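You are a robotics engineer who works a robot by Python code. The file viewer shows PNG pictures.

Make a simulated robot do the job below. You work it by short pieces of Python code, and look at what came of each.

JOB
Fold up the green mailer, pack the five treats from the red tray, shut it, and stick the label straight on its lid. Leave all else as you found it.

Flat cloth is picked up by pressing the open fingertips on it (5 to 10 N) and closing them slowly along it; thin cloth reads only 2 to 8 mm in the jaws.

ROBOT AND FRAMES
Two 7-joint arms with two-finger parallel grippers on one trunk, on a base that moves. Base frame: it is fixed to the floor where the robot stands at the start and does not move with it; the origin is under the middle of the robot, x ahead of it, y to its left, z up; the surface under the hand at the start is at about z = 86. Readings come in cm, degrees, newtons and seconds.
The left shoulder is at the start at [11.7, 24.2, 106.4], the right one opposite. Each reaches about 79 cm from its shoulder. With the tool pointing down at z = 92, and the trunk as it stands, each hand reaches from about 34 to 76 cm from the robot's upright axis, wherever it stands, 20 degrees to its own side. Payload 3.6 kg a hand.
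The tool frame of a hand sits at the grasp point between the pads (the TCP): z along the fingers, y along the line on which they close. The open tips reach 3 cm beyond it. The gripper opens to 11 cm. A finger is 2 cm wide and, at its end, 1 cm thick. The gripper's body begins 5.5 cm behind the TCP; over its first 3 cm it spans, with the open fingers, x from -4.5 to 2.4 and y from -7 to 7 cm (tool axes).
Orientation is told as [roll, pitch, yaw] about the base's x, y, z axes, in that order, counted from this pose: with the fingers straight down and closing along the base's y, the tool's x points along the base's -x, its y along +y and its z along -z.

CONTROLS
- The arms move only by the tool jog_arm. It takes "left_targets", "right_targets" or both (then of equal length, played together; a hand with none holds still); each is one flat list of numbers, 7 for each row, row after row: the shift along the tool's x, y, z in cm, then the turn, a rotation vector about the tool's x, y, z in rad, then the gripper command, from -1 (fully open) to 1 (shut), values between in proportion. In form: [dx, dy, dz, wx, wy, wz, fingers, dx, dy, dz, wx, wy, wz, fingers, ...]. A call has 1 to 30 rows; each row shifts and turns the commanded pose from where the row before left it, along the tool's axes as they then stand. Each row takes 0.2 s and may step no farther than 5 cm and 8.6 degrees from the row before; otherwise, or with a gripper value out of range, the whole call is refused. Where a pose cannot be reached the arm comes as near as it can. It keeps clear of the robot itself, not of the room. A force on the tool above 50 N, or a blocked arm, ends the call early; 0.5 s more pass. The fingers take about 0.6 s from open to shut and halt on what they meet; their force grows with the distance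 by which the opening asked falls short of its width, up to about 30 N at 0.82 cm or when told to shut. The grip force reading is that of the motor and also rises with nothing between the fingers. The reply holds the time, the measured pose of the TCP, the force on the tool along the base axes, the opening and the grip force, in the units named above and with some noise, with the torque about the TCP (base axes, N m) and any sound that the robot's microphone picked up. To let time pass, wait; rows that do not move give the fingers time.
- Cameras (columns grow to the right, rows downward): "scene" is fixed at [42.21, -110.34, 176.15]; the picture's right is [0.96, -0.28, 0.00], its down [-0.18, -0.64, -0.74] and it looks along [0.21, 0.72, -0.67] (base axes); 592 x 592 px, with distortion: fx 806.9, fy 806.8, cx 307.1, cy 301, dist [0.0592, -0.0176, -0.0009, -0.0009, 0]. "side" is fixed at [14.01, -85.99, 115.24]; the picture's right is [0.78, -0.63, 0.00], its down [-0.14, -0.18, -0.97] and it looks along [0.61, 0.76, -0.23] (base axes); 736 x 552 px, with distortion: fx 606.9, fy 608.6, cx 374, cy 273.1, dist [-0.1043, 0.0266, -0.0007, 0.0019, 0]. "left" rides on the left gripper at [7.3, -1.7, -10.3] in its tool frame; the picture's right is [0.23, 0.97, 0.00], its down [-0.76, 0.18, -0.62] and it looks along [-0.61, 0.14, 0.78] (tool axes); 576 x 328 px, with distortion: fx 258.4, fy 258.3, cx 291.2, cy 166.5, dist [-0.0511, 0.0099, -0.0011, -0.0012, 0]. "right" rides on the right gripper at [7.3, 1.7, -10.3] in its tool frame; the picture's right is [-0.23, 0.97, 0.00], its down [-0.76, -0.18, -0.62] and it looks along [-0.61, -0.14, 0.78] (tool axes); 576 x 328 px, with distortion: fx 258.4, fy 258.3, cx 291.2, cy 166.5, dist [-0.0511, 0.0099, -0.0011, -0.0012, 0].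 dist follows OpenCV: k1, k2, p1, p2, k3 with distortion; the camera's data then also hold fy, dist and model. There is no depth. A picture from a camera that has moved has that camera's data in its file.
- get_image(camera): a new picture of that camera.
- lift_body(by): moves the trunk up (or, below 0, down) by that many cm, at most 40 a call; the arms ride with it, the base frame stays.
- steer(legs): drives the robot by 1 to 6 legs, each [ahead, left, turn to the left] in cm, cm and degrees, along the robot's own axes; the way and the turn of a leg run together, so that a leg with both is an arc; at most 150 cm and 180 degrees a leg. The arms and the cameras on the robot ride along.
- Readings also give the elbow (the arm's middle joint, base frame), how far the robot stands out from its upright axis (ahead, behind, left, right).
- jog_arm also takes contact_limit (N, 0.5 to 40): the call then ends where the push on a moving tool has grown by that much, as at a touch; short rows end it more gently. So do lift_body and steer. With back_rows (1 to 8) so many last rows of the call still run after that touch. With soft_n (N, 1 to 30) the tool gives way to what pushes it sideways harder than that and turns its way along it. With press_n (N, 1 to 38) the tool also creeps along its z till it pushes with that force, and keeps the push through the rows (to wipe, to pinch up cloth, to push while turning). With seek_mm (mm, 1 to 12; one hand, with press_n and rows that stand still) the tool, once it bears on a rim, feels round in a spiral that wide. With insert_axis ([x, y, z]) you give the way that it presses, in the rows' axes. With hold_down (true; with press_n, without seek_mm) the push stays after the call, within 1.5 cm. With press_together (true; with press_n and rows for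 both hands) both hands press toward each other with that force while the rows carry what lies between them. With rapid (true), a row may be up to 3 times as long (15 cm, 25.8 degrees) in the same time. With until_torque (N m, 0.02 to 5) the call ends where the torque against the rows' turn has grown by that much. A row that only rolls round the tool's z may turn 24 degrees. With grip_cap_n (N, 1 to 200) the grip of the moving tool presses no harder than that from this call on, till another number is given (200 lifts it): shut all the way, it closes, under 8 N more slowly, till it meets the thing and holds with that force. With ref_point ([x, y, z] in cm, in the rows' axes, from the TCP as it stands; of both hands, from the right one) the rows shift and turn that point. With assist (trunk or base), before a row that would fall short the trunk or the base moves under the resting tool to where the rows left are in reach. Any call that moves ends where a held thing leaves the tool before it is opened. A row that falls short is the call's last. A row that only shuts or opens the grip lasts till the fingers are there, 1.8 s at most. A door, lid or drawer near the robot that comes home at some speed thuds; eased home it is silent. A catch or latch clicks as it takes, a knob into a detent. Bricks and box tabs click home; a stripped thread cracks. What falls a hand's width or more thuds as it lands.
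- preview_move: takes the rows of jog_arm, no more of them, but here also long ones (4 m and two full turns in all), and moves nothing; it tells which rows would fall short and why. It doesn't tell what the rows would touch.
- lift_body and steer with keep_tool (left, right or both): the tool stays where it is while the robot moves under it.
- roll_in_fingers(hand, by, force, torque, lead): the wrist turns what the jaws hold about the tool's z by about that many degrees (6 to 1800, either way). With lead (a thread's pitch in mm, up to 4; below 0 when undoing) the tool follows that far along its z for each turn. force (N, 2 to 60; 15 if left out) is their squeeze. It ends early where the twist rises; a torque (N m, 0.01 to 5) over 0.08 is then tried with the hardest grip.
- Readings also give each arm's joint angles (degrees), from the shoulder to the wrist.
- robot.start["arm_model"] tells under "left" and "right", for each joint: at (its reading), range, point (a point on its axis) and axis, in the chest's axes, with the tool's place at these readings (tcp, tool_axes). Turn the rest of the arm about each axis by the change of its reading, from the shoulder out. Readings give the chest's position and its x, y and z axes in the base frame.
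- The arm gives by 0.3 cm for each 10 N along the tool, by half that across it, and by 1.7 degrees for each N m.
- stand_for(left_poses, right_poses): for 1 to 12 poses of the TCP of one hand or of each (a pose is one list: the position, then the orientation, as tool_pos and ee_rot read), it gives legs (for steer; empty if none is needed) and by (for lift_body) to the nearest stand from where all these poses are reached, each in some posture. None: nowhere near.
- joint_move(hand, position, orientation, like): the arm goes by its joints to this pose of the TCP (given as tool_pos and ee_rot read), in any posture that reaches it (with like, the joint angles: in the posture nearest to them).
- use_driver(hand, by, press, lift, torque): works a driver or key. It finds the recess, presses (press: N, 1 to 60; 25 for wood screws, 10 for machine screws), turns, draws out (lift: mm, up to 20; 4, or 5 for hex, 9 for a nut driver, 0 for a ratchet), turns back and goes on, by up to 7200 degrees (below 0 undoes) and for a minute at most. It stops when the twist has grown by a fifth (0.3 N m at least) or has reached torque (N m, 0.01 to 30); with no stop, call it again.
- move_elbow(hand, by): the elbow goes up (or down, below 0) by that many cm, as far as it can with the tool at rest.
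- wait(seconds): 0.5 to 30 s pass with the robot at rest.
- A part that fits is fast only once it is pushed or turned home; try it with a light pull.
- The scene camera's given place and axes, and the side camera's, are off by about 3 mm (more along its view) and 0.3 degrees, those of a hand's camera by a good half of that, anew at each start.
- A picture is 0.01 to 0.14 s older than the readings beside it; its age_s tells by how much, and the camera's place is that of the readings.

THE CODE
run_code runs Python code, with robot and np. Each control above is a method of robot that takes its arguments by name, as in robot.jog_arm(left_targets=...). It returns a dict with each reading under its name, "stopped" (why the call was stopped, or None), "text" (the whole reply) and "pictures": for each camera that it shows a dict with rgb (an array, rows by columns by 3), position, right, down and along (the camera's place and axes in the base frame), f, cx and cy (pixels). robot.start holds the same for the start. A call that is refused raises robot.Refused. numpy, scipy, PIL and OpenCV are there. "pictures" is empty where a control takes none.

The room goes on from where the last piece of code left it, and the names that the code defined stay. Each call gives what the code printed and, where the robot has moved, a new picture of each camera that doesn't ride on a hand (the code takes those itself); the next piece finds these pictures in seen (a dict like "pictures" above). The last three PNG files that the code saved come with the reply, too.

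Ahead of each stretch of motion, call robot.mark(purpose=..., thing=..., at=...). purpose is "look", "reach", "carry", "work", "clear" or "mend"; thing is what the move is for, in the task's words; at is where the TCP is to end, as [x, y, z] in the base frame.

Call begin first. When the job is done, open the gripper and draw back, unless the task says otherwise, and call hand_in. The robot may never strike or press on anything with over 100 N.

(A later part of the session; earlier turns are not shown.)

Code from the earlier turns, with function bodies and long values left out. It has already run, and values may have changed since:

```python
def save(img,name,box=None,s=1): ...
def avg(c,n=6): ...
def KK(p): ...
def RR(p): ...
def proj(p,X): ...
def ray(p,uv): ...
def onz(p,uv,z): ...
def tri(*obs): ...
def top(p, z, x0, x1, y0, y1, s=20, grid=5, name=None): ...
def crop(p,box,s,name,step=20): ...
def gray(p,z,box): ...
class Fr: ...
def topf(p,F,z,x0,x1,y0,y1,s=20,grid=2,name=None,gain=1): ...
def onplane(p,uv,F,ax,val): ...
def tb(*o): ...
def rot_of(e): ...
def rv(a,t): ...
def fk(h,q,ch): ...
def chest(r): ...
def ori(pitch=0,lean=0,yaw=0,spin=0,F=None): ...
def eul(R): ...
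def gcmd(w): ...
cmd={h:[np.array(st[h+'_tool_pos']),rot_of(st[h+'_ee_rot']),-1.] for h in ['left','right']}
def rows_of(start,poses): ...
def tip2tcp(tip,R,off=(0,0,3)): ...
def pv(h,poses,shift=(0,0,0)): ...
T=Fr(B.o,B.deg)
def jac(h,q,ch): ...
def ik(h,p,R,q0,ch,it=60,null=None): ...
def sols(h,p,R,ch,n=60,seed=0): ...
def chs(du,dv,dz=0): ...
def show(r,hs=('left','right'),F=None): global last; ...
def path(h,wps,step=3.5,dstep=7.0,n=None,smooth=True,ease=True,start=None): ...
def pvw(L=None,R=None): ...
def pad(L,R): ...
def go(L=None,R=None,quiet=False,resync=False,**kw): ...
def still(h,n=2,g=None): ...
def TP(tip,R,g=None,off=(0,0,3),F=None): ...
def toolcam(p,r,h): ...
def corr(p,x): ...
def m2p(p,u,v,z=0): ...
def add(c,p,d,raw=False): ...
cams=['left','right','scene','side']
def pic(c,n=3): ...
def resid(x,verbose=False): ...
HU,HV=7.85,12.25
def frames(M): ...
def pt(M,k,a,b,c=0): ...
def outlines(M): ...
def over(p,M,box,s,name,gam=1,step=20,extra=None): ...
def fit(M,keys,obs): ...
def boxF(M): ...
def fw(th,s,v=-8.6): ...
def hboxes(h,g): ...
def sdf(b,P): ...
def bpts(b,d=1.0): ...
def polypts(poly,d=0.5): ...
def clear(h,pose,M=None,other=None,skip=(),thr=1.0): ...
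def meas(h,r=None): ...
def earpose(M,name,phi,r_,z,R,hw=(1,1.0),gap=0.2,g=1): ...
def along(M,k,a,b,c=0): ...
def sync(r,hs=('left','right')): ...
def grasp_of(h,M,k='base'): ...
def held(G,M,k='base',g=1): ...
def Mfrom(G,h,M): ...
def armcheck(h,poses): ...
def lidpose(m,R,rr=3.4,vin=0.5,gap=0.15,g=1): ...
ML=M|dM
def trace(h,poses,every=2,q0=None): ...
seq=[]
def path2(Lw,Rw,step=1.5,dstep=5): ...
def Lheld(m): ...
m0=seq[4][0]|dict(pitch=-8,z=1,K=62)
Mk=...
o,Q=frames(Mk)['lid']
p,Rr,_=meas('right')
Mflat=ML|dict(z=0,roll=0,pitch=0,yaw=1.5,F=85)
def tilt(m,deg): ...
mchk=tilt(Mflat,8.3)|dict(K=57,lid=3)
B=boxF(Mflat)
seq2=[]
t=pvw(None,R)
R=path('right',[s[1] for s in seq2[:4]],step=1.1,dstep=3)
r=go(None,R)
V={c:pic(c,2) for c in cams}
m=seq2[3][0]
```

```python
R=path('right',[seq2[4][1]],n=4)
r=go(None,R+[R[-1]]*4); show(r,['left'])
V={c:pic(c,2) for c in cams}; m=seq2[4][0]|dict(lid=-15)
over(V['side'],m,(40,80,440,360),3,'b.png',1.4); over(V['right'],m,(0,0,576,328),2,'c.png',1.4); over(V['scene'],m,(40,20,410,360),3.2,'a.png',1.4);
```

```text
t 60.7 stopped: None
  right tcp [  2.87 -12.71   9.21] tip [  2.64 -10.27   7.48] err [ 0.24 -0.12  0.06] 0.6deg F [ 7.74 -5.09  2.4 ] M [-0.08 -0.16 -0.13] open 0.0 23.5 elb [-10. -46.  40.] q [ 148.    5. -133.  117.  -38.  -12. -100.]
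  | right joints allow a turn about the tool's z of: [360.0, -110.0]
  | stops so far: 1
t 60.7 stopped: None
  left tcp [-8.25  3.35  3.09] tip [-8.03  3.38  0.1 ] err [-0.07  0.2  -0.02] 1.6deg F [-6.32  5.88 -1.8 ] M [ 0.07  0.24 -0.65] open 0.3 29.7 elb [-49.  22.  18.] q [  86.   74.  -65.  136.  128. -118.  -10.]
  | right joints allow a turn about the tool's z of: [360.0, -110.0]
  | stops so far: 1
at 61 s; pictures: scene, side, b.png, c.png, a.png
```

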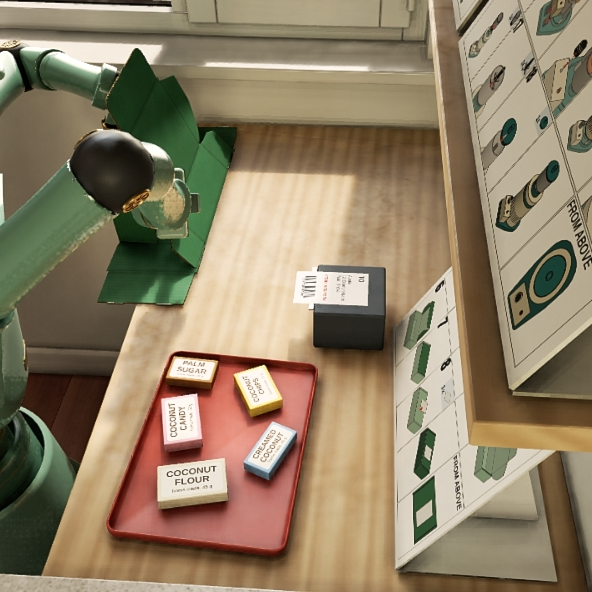

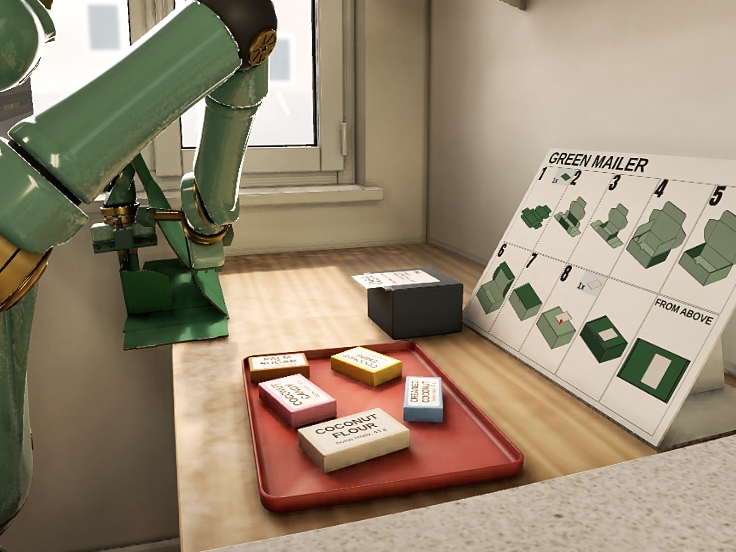

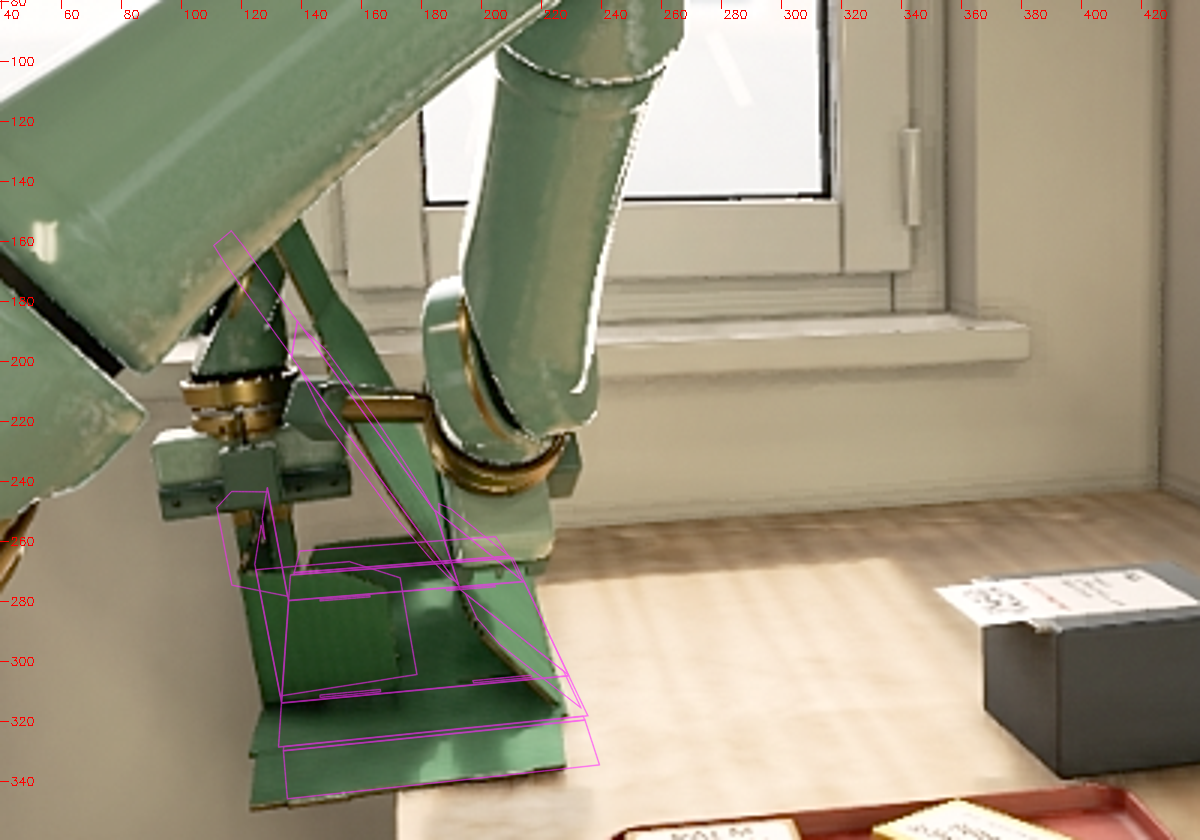

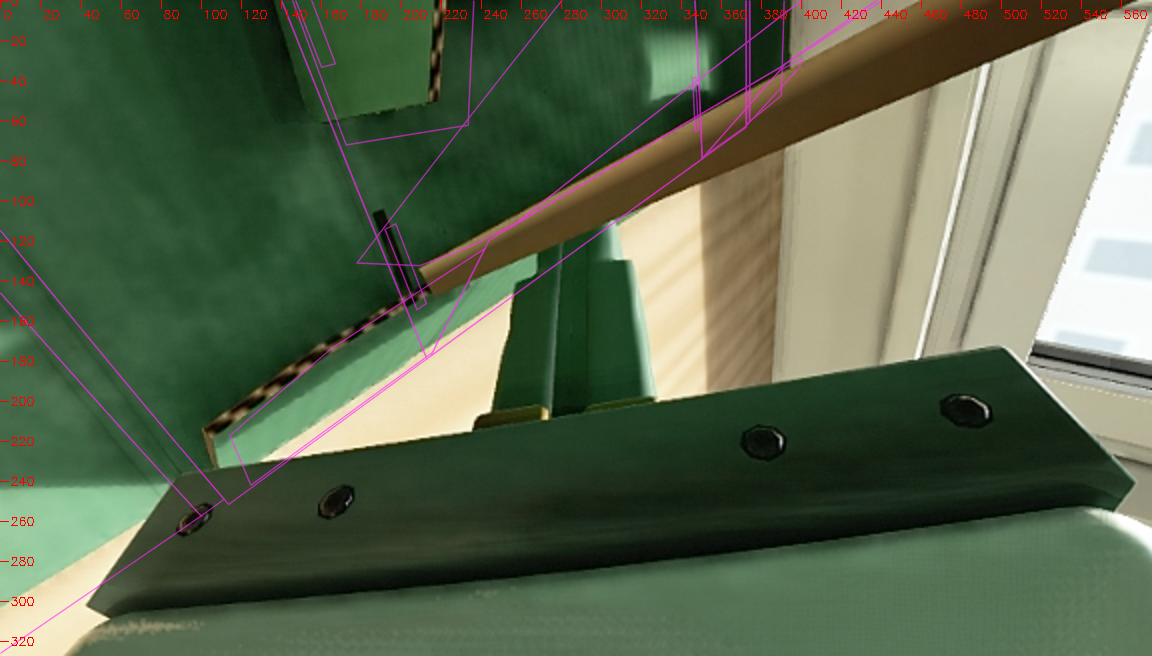

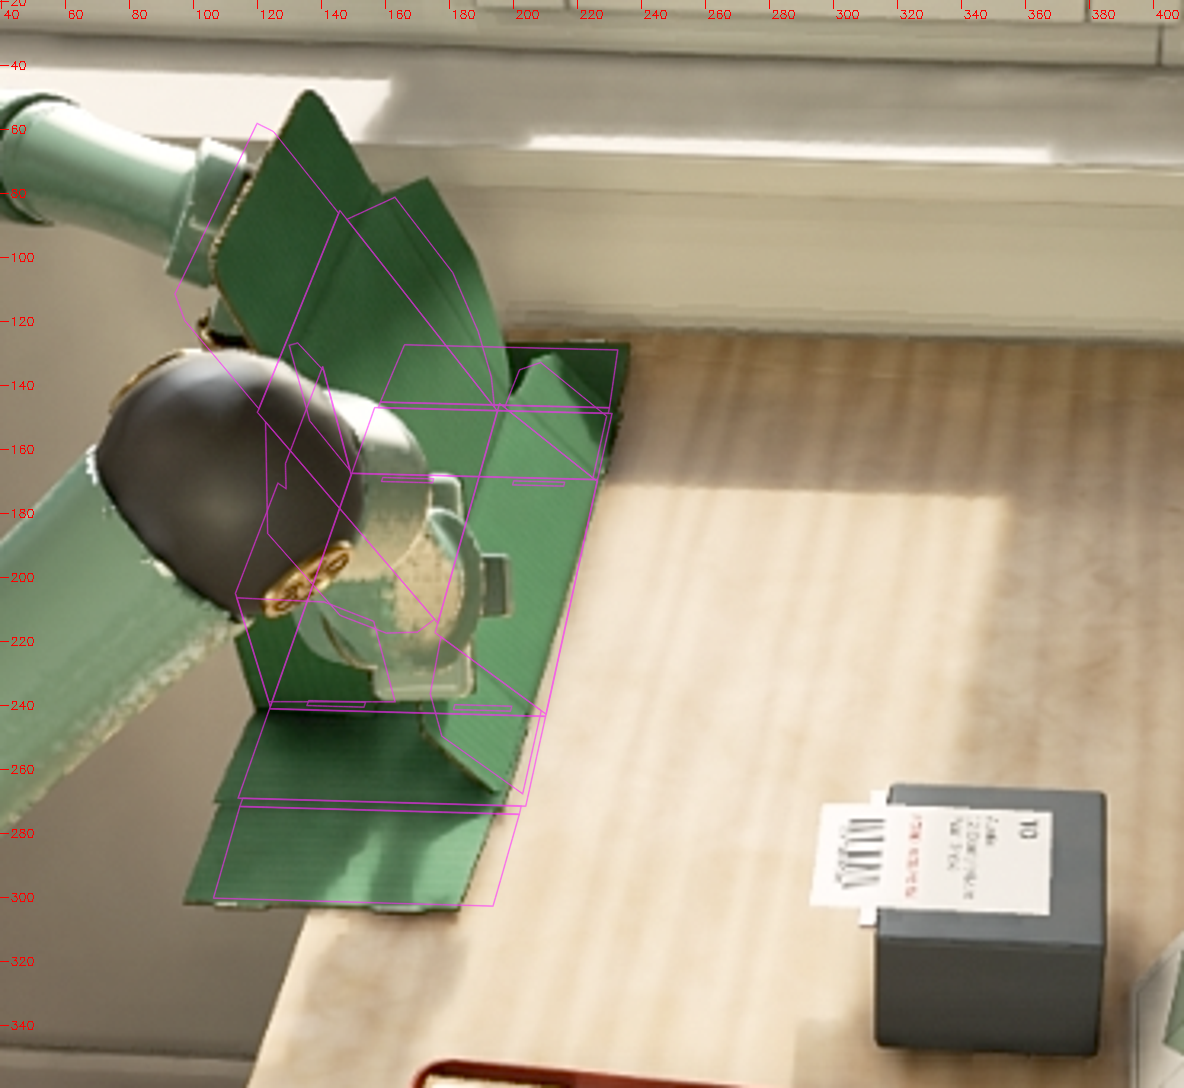

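```python
wps=[]
for K,lean,yaw,vin,rr in [(119,59,10,1.0,1.0),(100,63,15,.6,.7),(80,66,17,-0.3,0),(58,66,15,-2.5,-1.5)]:
    m=Mflat|dict(K=K,lid=0); ps=lidpose(m,ori(0,lean,yaw),rr=rr,vin=vin); wps.append(ps)
    print(K,T.l(ps[0]+3*ps[1][:,2]),clear('right',ps,m|dict(K=max(K,68)),meas('left'),thr=1.5,skip=('tip',)))
R=path('right',wps,step=1.6,dstep=4)
t=pvw(None,R); print(len(R),t); print(armcheck('right',R))
robot.mark(purpose='clear',thing='green mailer back wall',at=list(map(float,R[-1][0])))
r=go(None,R); show(r,['left'])
V={c:pic(c,2) for c in cams}; m=Mflat|dict(K=68,lid=0)
over(V['side'],m,(40,80,440,360),3,'b.png',1.4); over(V['right'],m,(0,0,576,328),2,'c.png',1.4); over(V['scene'],m,(40,20,410,360),3.2,'a.png',1.4);
```

```text
119 [-11.08  -6.97   8.69] {'fin-1/dR': 0.9, 'fin+1/dR': 1.5, 'cam/dR': 1.5}
100 [-8.3  -7.3   8.88] {'fin-1/eKR': 1.2, 'fin+1/lid': 1.5, 'fin-1/dR': 0.9, 'fin+1/dR': 1.0}
80 [-5.19 -8.12  7.73] {'fin-1/eKR': 1.3, 'fin-1/dR': 1.0, 'fin+1/dR': 0.5, 'brk+1/dR': 1.2, 'body/dR': -0.7}
58 [ -3.16 -10.26   4.76] {'fin+1/eKR': 1.4, 'body/dR': 0.3}
10 every row is in reach
right elbow [ -8. -58.  17.]..[ -2. -48.  38.] clear (5.4, 'disp') ikerr 0.000 q [ 100.   32.  -94.   98.  -59.   30. -148.]
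t 63.2 stopped: None
  right tcp [ 13.37 -16.38   5.75] tip [ 12.65 -13.74   4.53] err [ 0.03 -0.08 -0.13] 0.3deg F [ 0.38  0.13 -0.1 ] M [0.03 0.01 0.  ] open 0.0 23.1 elb [ -2. -58.  18.] q [ 101.   32.  -96.   98.  -56.   30. -150.]
  | right joints allow a turn about the tool's z of: [360.0, -30.0]
  | stops so far: 1
t 63.2 stopped: None
  left tcp [-8.2   3.28  3.23] tip [-7.95  3.29  0.24] err [-0.03  0.13  0.12] 0.2deg F [-0.26  0.76  0.2 ] M [-0.01  0.01 -0.09] open 0.24 30.0 elb [-50.  22.  18.] q [  87.   74.  -64.  136.  128. -117.   -9.]
  | right joints allow a turn about the tool's z of: [360.0, -30.0]
  | stops so far: 1
at 63 s; pictures: scene, side, b.png, c.png, a.png
```

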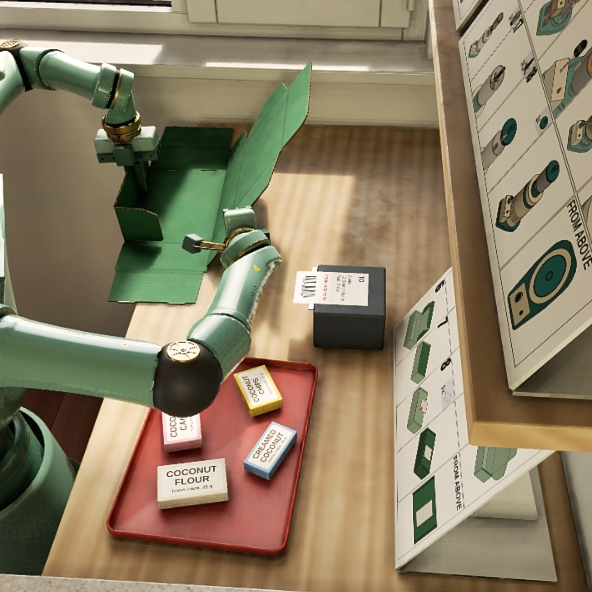

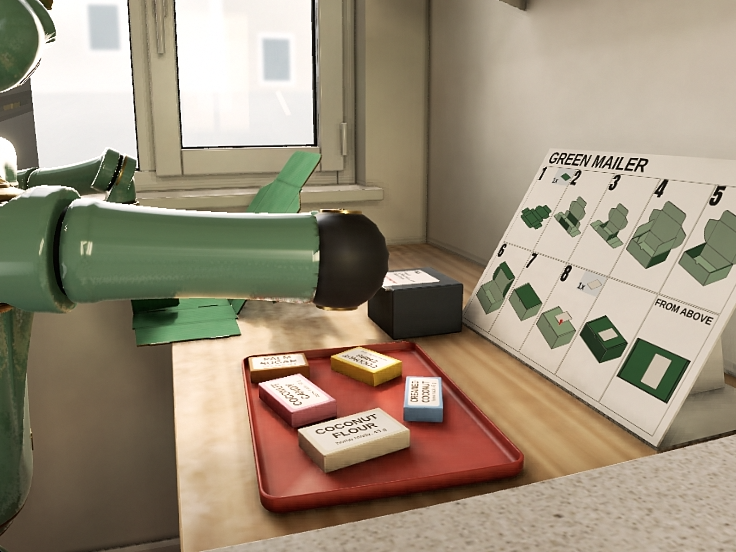

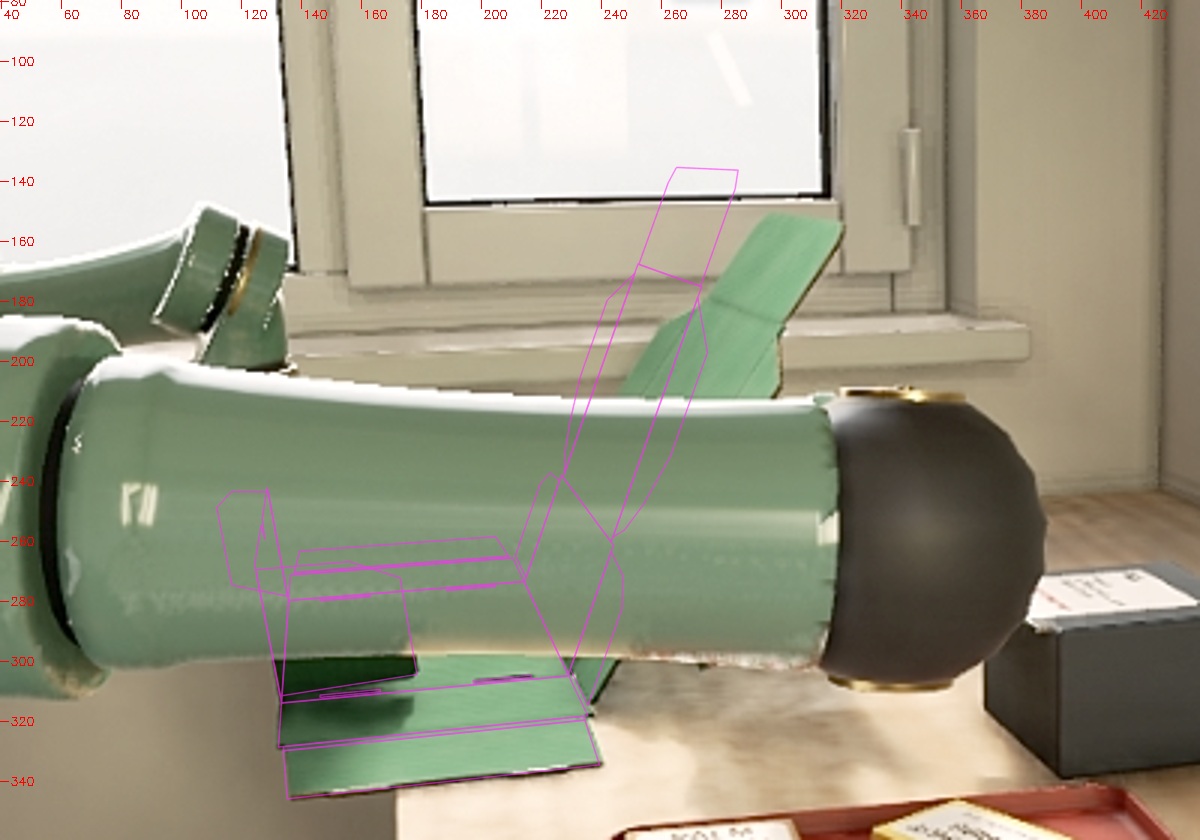

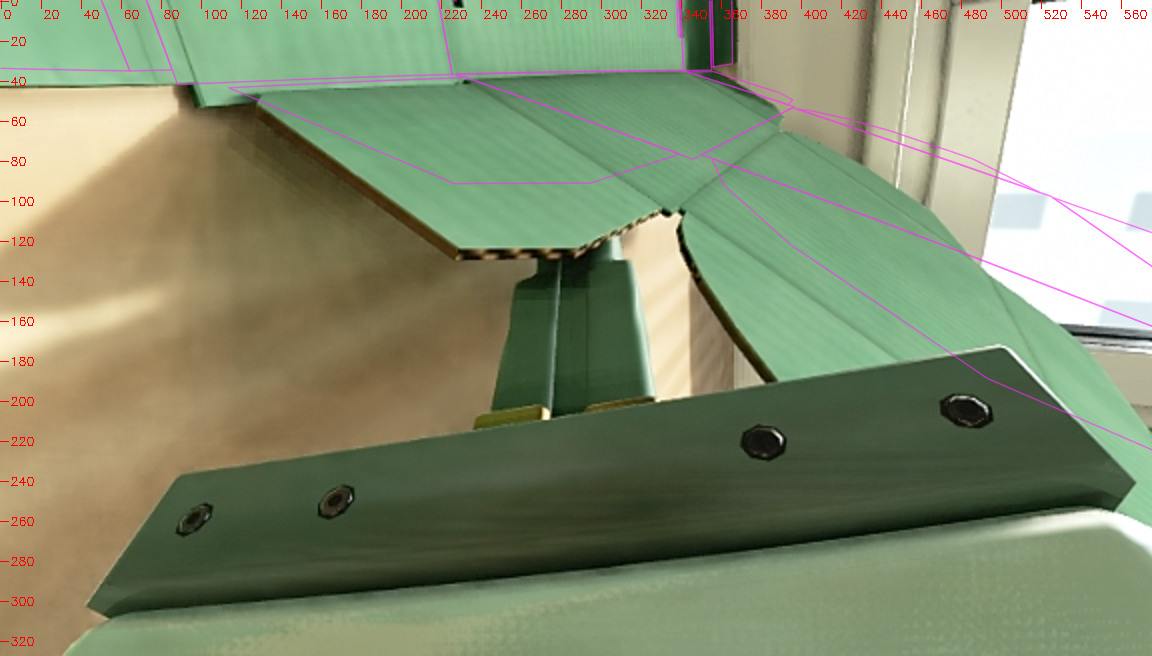

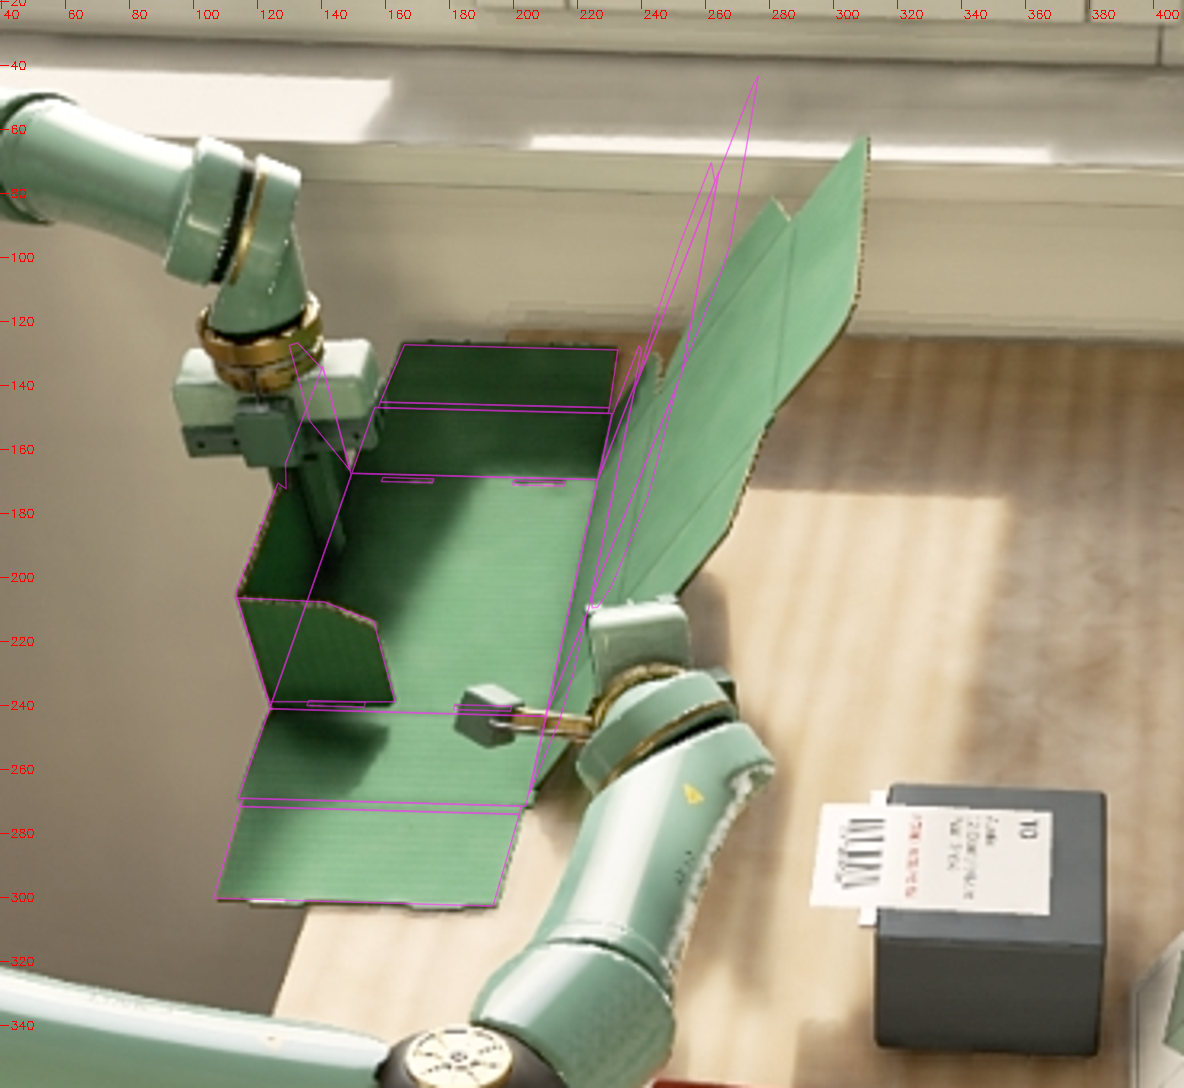

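```python
V={c:pic(c,3) for c in cams}
M=fit(Mflat|dict(K=55,lid=-3),['u','v','yaw','K','lid','eKR','tuck'],[(V['scene'],'IR',7.45,7.3,(194.5,303)),(V['scene'],'IR',7.45,-7.3,(106.5,300.5)),(V['scene'],'base',4.17,11.63,(208,170)),(V['scene'],'dL',7.1,-12.2,(282,82)),(V['scene'],'dR',7.1,12.2,(268,184)),(V['side'],'lid',15.35,-11.15,(299,190)),(V['side'],'tuck',6.9,9.7,(296,150.5)),(V['right'],'eKR',7.4,5.9,(228,124)),(V['right'],'lid',0,-11.15,(341,103.5)),(V['right'],'K',0,-12.05,(232,39)),(V['right'],'eKR',7.4,.35,(128,47))])
print(clear('right',meas('right'),M,thr=2))
over(V['right'],M,(0,0,576,328),2,'c.png',1.4); over(V['scene'],M,(40,20,410,360),3.2,'a.png',1.4);
```

```text
{'u': -16.08, 'v': 3.46, 'yaw': 1.66, 'K': 55.69, 'lid': -0.65, 'eKR': 0.22, 'tuck': -3.05} res [ 0.3 -2.2  1.1 -2.   0.2 -0.7  0.5 -2.2 -0.3  1.2  0.8 -1.8 -0.7  1.2  0.9 -0.3 -1.1  0.1  0.2 -0.7 -2.5  0.5]
{'tip+1/K': 1.9, 'tip-1/eKR': 0.4, 'fin-1/eKR': 0.4, 'tip+1/eKR': -0.1, 'fin+1/eKR': 0.1, 'tip+1/dR': 2.0, 'fin+1/dR': 1.5, 'body/dR': 0.8, 'body/table': 1.8, 'wrist/label': 1.9}
at 63 s; pictures: c.png, a.png
```

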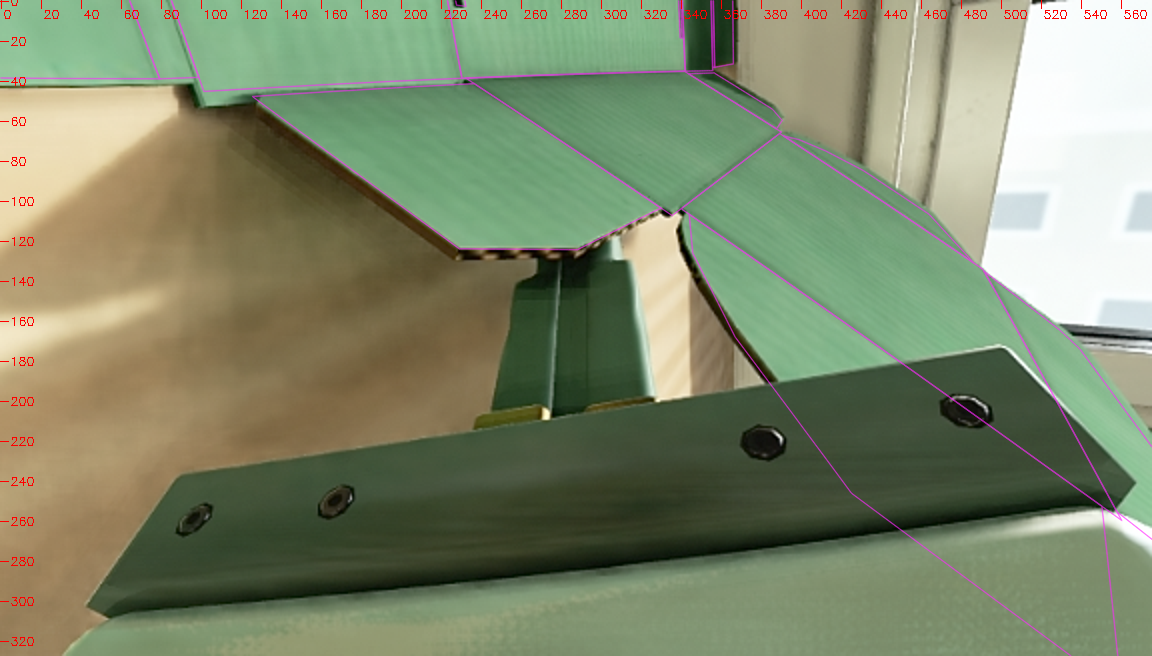

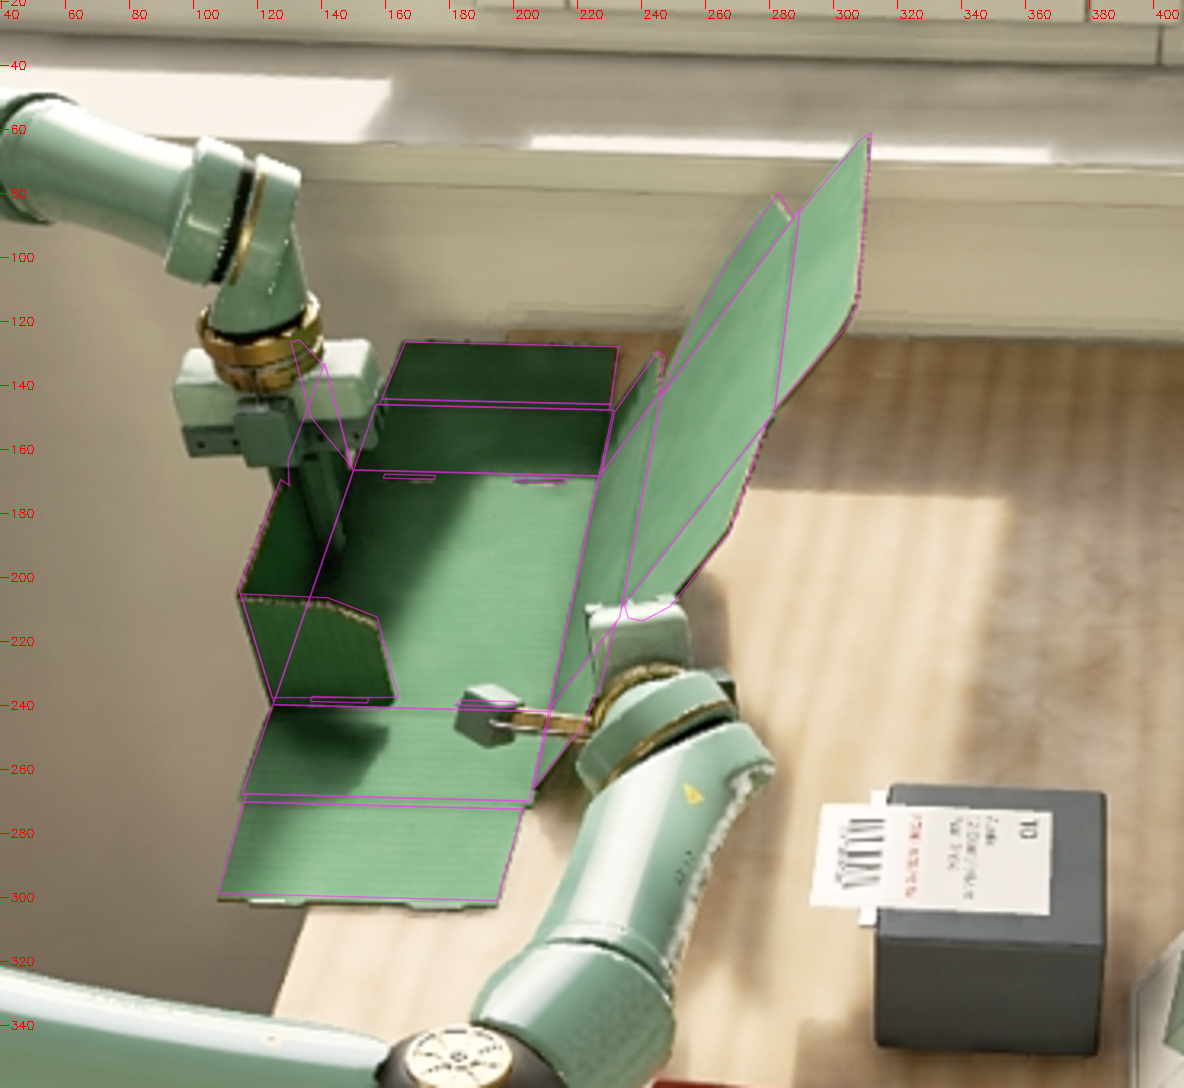

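```python
M['v']=3.25; M['u']=-16.12; M['tuck']=-2; M['eKR']=0
def kpinch(m,rt,vt,beta,back=0,g=1):
    o,Q=frames(m)['K']; b=np.radians(beta)
    z=Q@np.array([-np.sin(b),np.cos(b),0]); x=Q@np.array([np.cos(b),np.sin(b),0]); R=np.c_[x,np.cross(z,x),z]
    return (o+Q@np.array([rt,vt,-0.125])-(3+back)*z,R,g)
m=M|dict(K=50,lid=-1)
for beta in [5,10,15,20,25,30]:
    for rt in [4.5,5.5,6.5,7.2]:
        for vt in [-9.0,-9.4,-9.8,-10.2,-10.6,-11]:
            c=clear('right',kpinch(m,rt,vt,beta,g=0.95),m,skip=('tip','fin','brk'),thr=1.5)
            if min(c.values(),default=2)>=0.35: print(beta,rt,vt,c); break
```

```text
10 7.2 -11 {'body/eKR': 0.5, 'body/table': 0.5, 'house/table': 1.0}
15 6.5 -10.6 {'body/eKR': 0.4, 'house/eKR': 1.2, 'cam/dR': 1.3, 'body/table': 0.6, 'house/table': 1.2}
15 7.2 -9.8 {'body/eKR': 0.7, 'house/eKR': 0.6, 'body/dR': 0.8, 'cam/dR': 0.5, 'body/table': 1.1}
20 5.5 -11 {'body/eKR': 0.4, 'cam/dR': 0.5, 'body/table': 0.4, 'house/table': 1.1}
20 6.5 -11 {'body/eKR': 1.3, 'body/dR': 1.5, 'cam/dR': 0.5, 'body/table': 1.2}
20 7.2 -10.6 {'body/dR': 0.7, 'cam/dR': 0.4}
at 63 s; pictures: none, as the robot has not moved
```

```python
m=M|dict(K=51,lid=-1)
p0,R0,_=cmd['right']
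pre=kpinch(m,6.9,-10.1,15,back=10.8,g=gcmd(5))
Rmid=R0@rv([0,0,1],np.radians(15))
R=path('right',[(p0-4.5*R0[:,2]+np.array([0,0,-0.6]),R0,1),(p0-7.3*R0[:,2]+np.array([0,0,-0.9]),Rmid,1),pre],step=2.5,dstep=7.5)
for q in R[::2]+[R[-1]]: print(T.l(q[0]+3*q[1][:,2]),clear('right',q,m,thr=1.2))
trace('right',R+[kpinch(m,6.9,-10.1,15,back=b) for b in (8,6,4,2,0)]+[kpinch(M|dict(K=k),6.9,-10.1,15) for k in (60,70,80,88)],3)
print(len(R),pvw(None,R))
```

```text
[ -2.77 -11.58   5.16] {'tip-1/eKR': -0.1, 'fin-1/eKR': 0.5, 'tip+1/eKR': -0.4, 'fin+1/eKR': 0.7}
[ -1.72 -15.11   6.29] {}
[ -1.29 -16.68   6.85] {}
[ -1.4  -16.76   6.98] {}
[ -1.5  -16.82   7.11] {}
[ -1.57 -16.87   7.24] {}
[ -1.62 -16.89   7.35] {}
[ -1.64 -16.91   7.45] {}
[ -1.63 -16.9    7.53] {'body/label': 0.5}
[ -1.6 -16.9   7.6] {'body/label': 1.1}
[ -1.53 -16.88   7.64] {'body/label': 1.1}
[ -1.48 -16.87   7.66] {'body/label': 1.0}
[ -1.48 -16.87   7.66] {'body/label': 1.0}
0 [ -2. -59.  18.] [ 101.   34.  -95.   99.  -56.   30. -151.] 0.0
3 [ -3. -63.  19.] [ 103.   42.  -95.  103.  -52.   35. -146.] 0.0
6 [ -3. -64.  19.] [ 103.   43.  -96.  102.  -45.   36. -133.] 0.0
9 [ -3. -64.  19.] [ 103.   43.  -97.  102.  -38.   35. -120.] 0.0
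12 [ -3. -64.  19.] [ 103.   44.  -98.  103.  -30.   33. -107.] 0.0
15 [ -3. -65.  19.] [ 103.   45. -100.  104.  -22.   30.  -93.] 0.0
18 [ -4. -65.  19.] [ 104.   45. -102.  106.  -14.   26.  -80.] 0.0
21 [ -4. -65.  19.] [ 105.   46. -105.  107.   -5.   22.  -68.] 0.0
24 [ -2. -61.  18.] [ 103.   38. -103.  104.   -2.   16.  -65.] 0.0
27 [ -2. -56.  17.] [ 100.   27. -102.   97.   -1.   12.  -64.] 0.0
30 [ -2. -55.  21.] [ 108.   27. -107.  110.   -6.  -10.  -70.] 0.0
31 [ -2. -55.  22.] [ 110.   26. -109.  113.   -7.  -16.  -72.] 0.0
23 every row is in reach
at 63 s; pictures: scene, side
```

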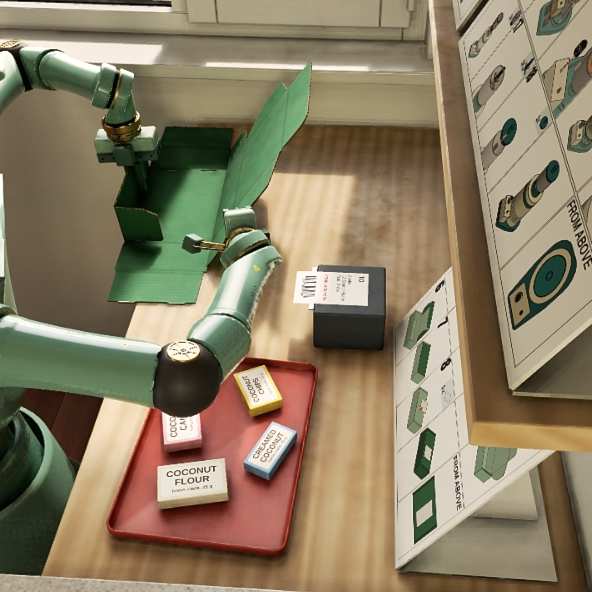

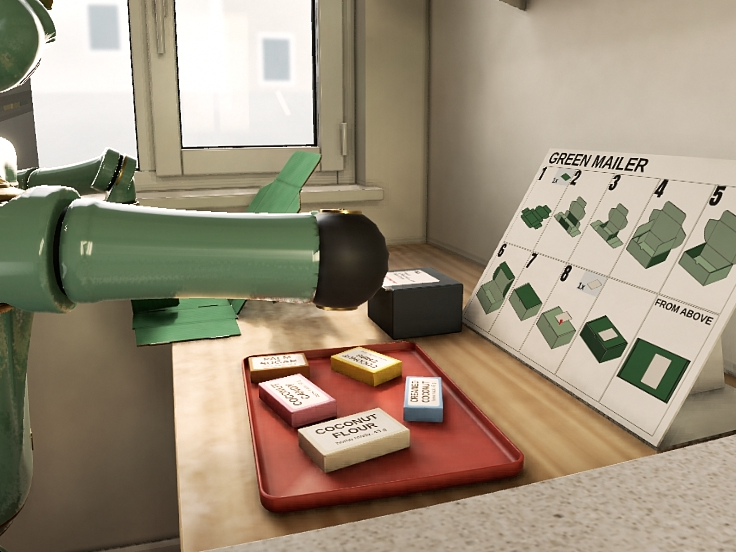

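```python
m=M|dict(K=62,lid=0); mf=M|dict(K=50,lid=-1)
pre=kpinch(m,6.9,-10.1,15,back=10.8,g=gcmd(7))
R=path('right',[(p0-4.5*R0[:,2]+np.array([0,0,-0.6]),R0,1),(p0-7.3*R0[:,2]+np.array([0,0,-0.6])+B.R@np.array([-0.8,0,0]),Rmid,1),pre],step=2.5,dstep=7.5)
for q in R[::2]+[R[-1]]: print(T.l(q[0]+3*q[1][:,2]),clear('right',q,mf,thr=2))
t=pvw(None,R); print(armcheck('right',R),t)
if t.startswith('every'):
    robot.mark(purpose='reach',thing='green mailer back wall',at=list(map(float,kpinch(m,6.9,-10.1,15)[0])))
    r=go(None,R)
    V={c:pic(c,3) for c in cams}
    over(V['side'],mf,(80,80,480,360),3,'b.png',1.4); over(V['right'],mf,(0,0,576,328),2,'c.png',1.4); over(V['scene'],mf,(40,20,410,360),3.2,'a.png',1.4);
```

```text
[ -2.7  -11.61   5.14] {'tip-1/eKR': -0.2, 'fin-1/eKR': 0.5, 'tip+1/eKR': -0.4, 'fin+1/eKR': 0.8, 'tip+1/dR': 1.5, 'fin+1/dR': 1.3, 'wrist/label': 1.9}
[ -1.89 -15.18   6.4 ] {'tip-1/eKR': 1.2, 'tip+1/eKR': 1.7}
[ -2.15 -16.7    7.21] {}
[ -2.47 -16.78   7.56] {}
[ -2.72 -16.84   7.87] {}
[ -2.91 -16.89   8.13] {}
[ -3.04 -16.91   8.34] {}
[ -3.11 -16.93   8.51] {}
[ -3.12 -16.93   8.62] {}
[ -3.07 -16.92   8.69] {}
[ -3.02 -16.91   8.7 ] {}
[ -3.02 -16.91   8.7 ] {}
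right elbow [ -4. -66.  18.]..[ -2. -59.  21.] clear (5.2, 'disp') ikerr 0.000 q [ 109.   47. -106.  114.   -7.   13.  -67.] every row is in reach
t 68.4 stopped: None
  right tcp [ 12.93 -23.13   9.35] tip [ 12.57 -20.24   8.65] err [-0.04  0.06  0.06] 0.5deg F [ 0.25 -0.13 -1.3 ] M [-0.02 -0.04  0.  ] open 7.02 0.0 elb [ -4. -66.  21.] q [ 109.   47. -106.  114.   -9.   12.  -65.]
  | right joints allow a turn about the tool's z of: [310.0, -150.0]
  | stops so far: 1
at 68 s; pictures: scene, side, b.png, c.png, a.png
```

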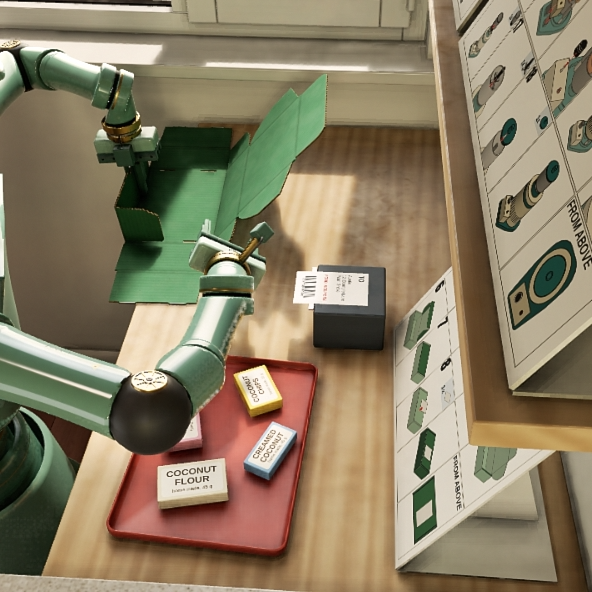

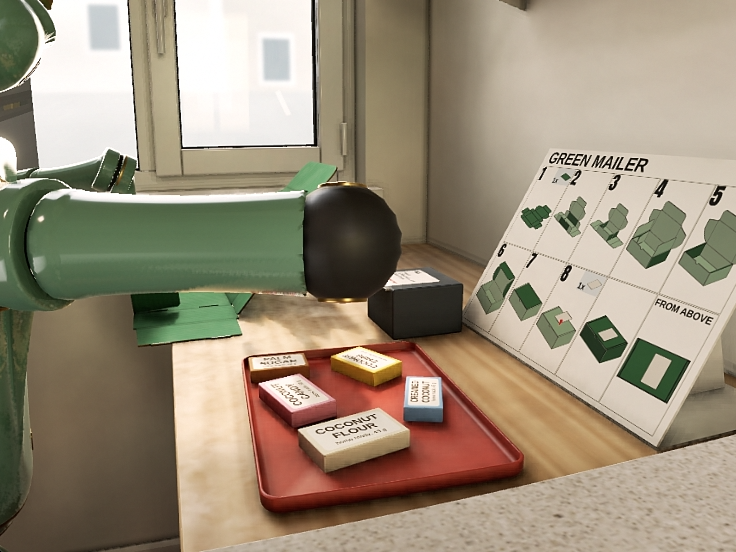

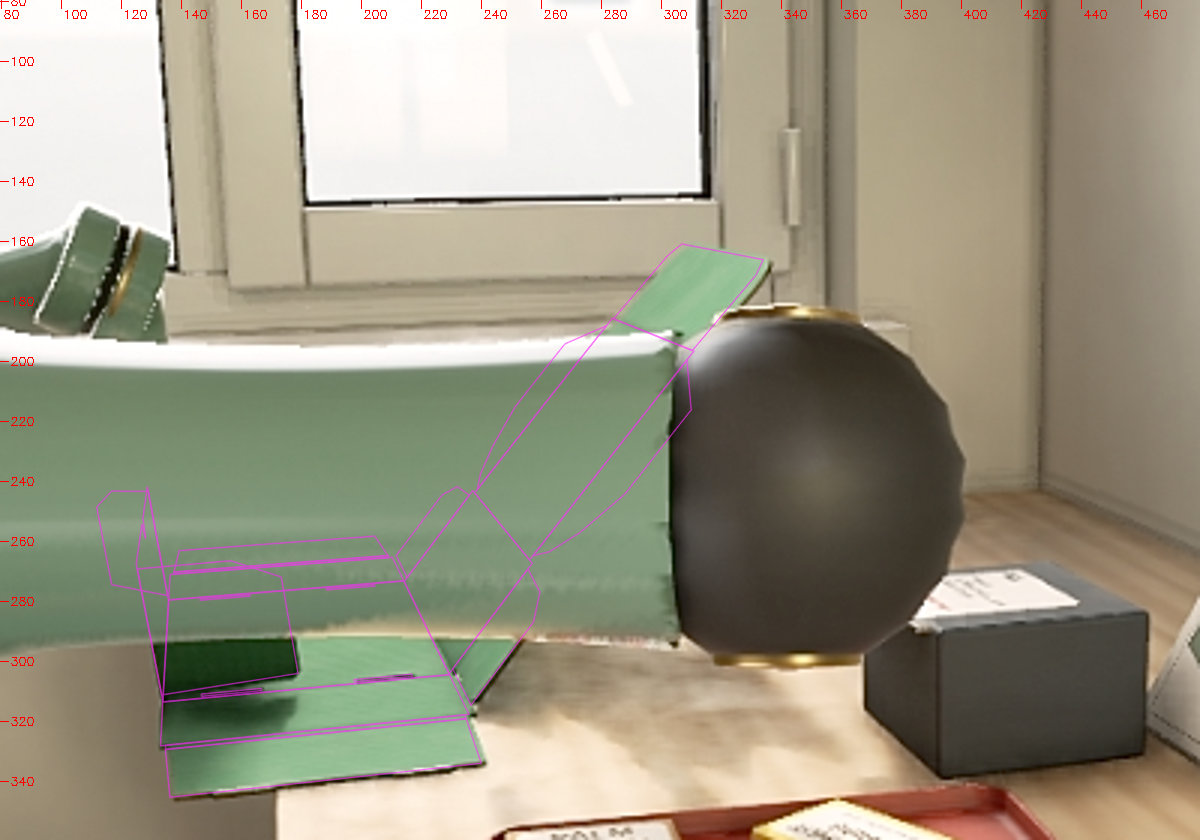

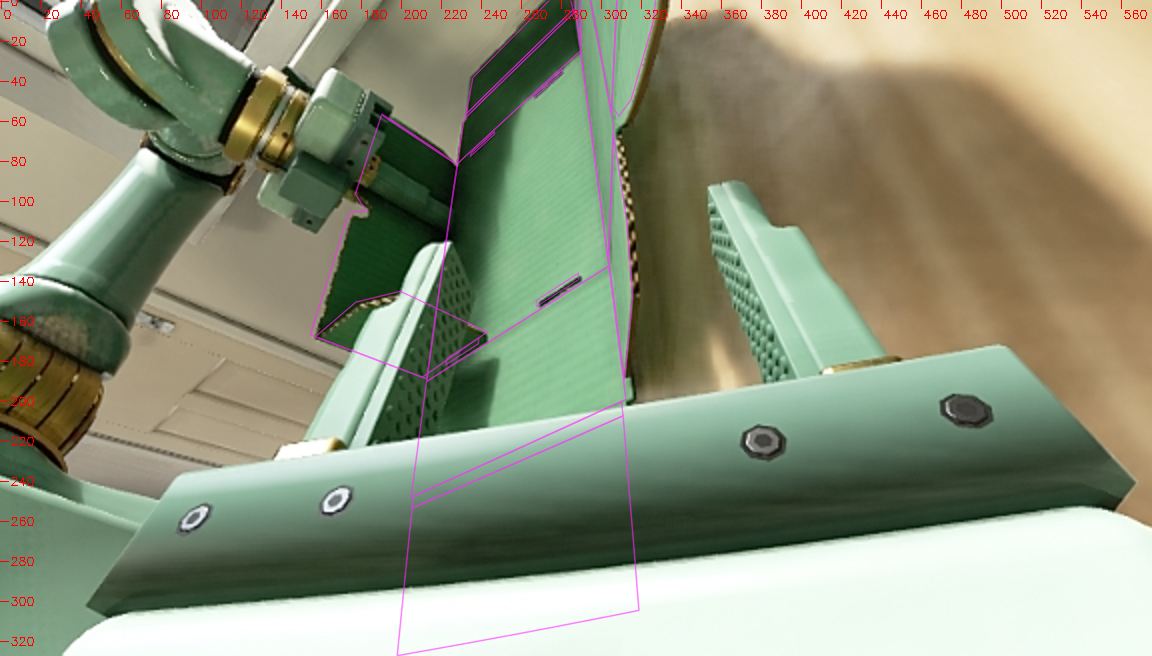

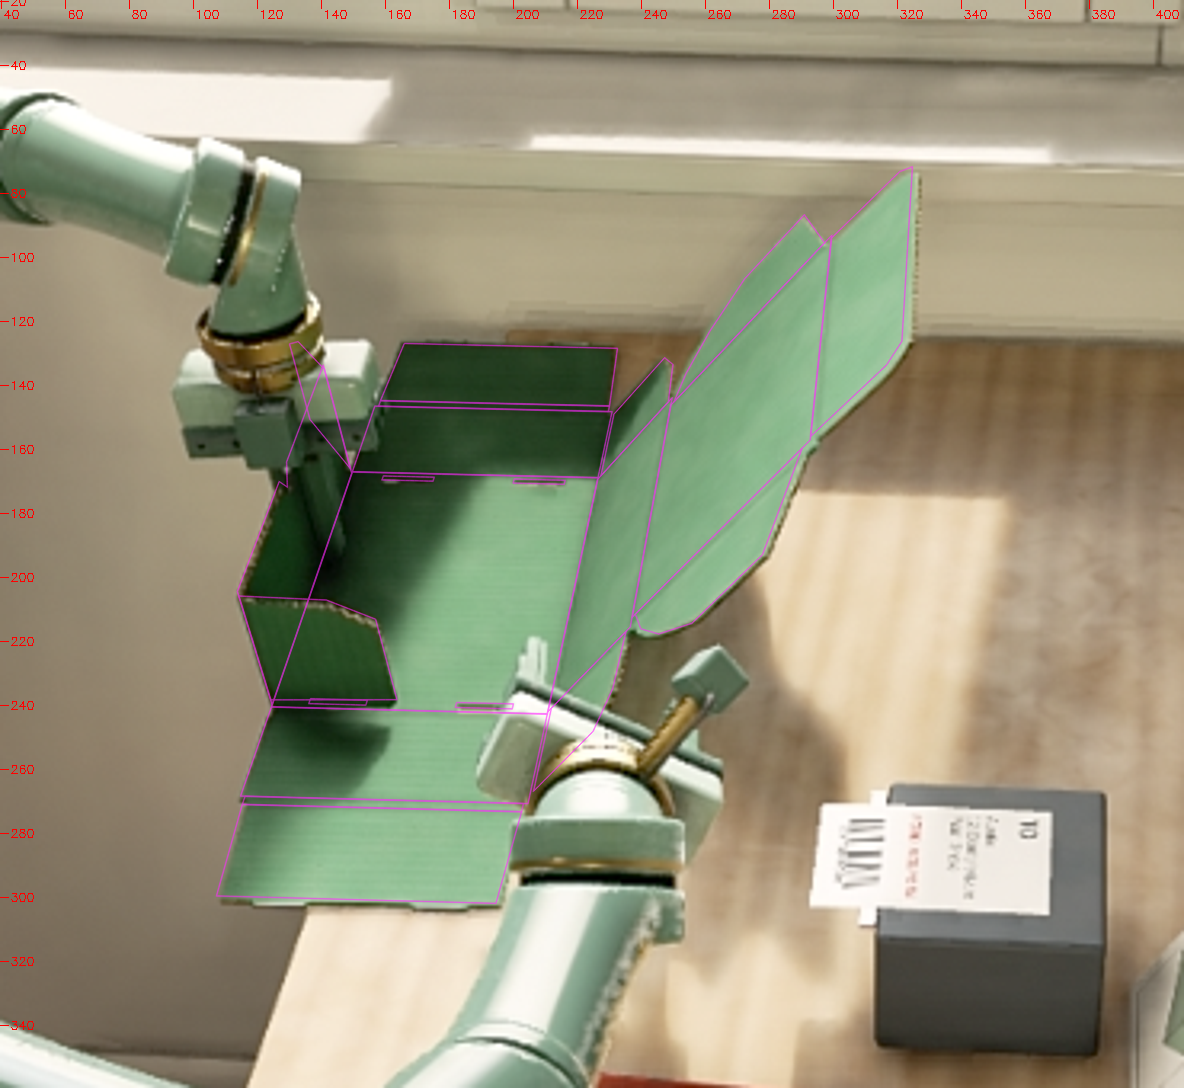

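```python
M['K']=50; M['lid']=-1
m=M|dict(K=60,lid=0)
R=path('right',[kpinch(m,6.9,-10.1,15,back=6,g=gcmd(6)),kpinch(m,6.9,-10.1,15,back=1.2,g=gcmd(4.6)),kpinch(m,6.9,-10.1,15,back=0.2,g=gcmd(2.0))],step=2.0)
R+=[kpinch(m,6.9,-10.1,15,back=0,g=gcmd(0.8))]+[kpinch(m,6.9,-10.1,15,g=1)]*2
print([clear('right',q,M,thr=.4) for q in R[:6]]); t=pvw(None,R); print(t)
r=go(None,R); show(r,['left'])
if not r['stopped'] and r['right_opening']<0.45:
    GR=grasp_of('right',m,'K')
    R=path('right',[held(GR,M|dict(K=k),'K') for k in (67,74,81,88)],step=1.0,dstep=5)
    robot.mark(purpose='work',thing='green mailer back wall',at=list(map(float,R[-1][0])))
    r=go(None,R+[R[-1]]*2); show(r,['left']); m=M|dict(K=88,lid=0)
V={c:pic(c,3) for c in cams}
over(V['side'],m,(80,80,480,360),3,'b.png',1.4); over(V['right'],m,(0,0,576,328),2,'c.png',1.4); over(V['scene'],m,(40,20,410,360),3.2,'a.png',1.4);
```

```text
[{}, {}, {}, {}, {}, {'tip+1/lid': 0.4, 'tip+1/dR': 0.3, 'fin+1/dR': 0.2}]
every row is in reach
t 70.7 stopped: None
  right tcp [ 11.87 -12.68   6.64] tip [11.46 -9.79  5.96] err [-0.    0.08 -0.05] 0.3deg F [-0.09 -0.03  0.6 ] M [ 0.02  0.08 -0.01] open 0.31 30.1 elb [ -2. -56.  18.] q [ 102.   28. -102.  101.   -7.    6.  -62.]
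  | right joints allow a turn about the tool's z of: [320.0, -170.0]
  | stops so far: 1
t 70.7 stopped: None
  left tcp [-8.05  3.29  3.18] tip [-7.8   3.29  0.19] err [0.13 0.14 0.07] 0.4deg F [ 0.1  -0.28 -0.6 ] M [-0.04 -0.03  0.01] open 0.24 30.1 elb [-49.  22.  18.] q [  87.   74.  -64.  136.  127. -117.   -8.]
  | right joints allow a turn about the tool's z of: [320.0, -170.0]
  | stops so far: 1
t 72.6 stopped: None
  right tcp [  8.42 -12.85   7.74] tip [ 8.38 -9.96  6.95] err [ 0.08 -0.15  0.01] 0.2deg F [ 2.13 -2.87  0.2 ] M [ 0.26 -0.03  0.06] open 0.31 29.8 elb [ -2. -55.  22.] q [ 110.   26. -109.  113.   -7.  -16.  -72.]
  | right joints allow a turn about the tool's z of: [350.0, -180.0]
  | stops so far: 1
t 72.6 stopped: None
  left tcp [-8.08  3.33  3.19] tip [-7.83  3.32  0.2 ] err [0.1  0.17 0.08] 0.5deg F [-1.84  2.33  1.  ] M [-0.12  0.01  0.05] open 0.24 30.2 elb [-50.  22.  18.] q [  86.   74.  -64.  136.  127. -117.   -9.]
  | right joints allow a turn about the tool's z of: [350.0, -180.0]
  | stops so far: 1
at 73 s; pictures: scene, side, b.png, c.png, a.png
```

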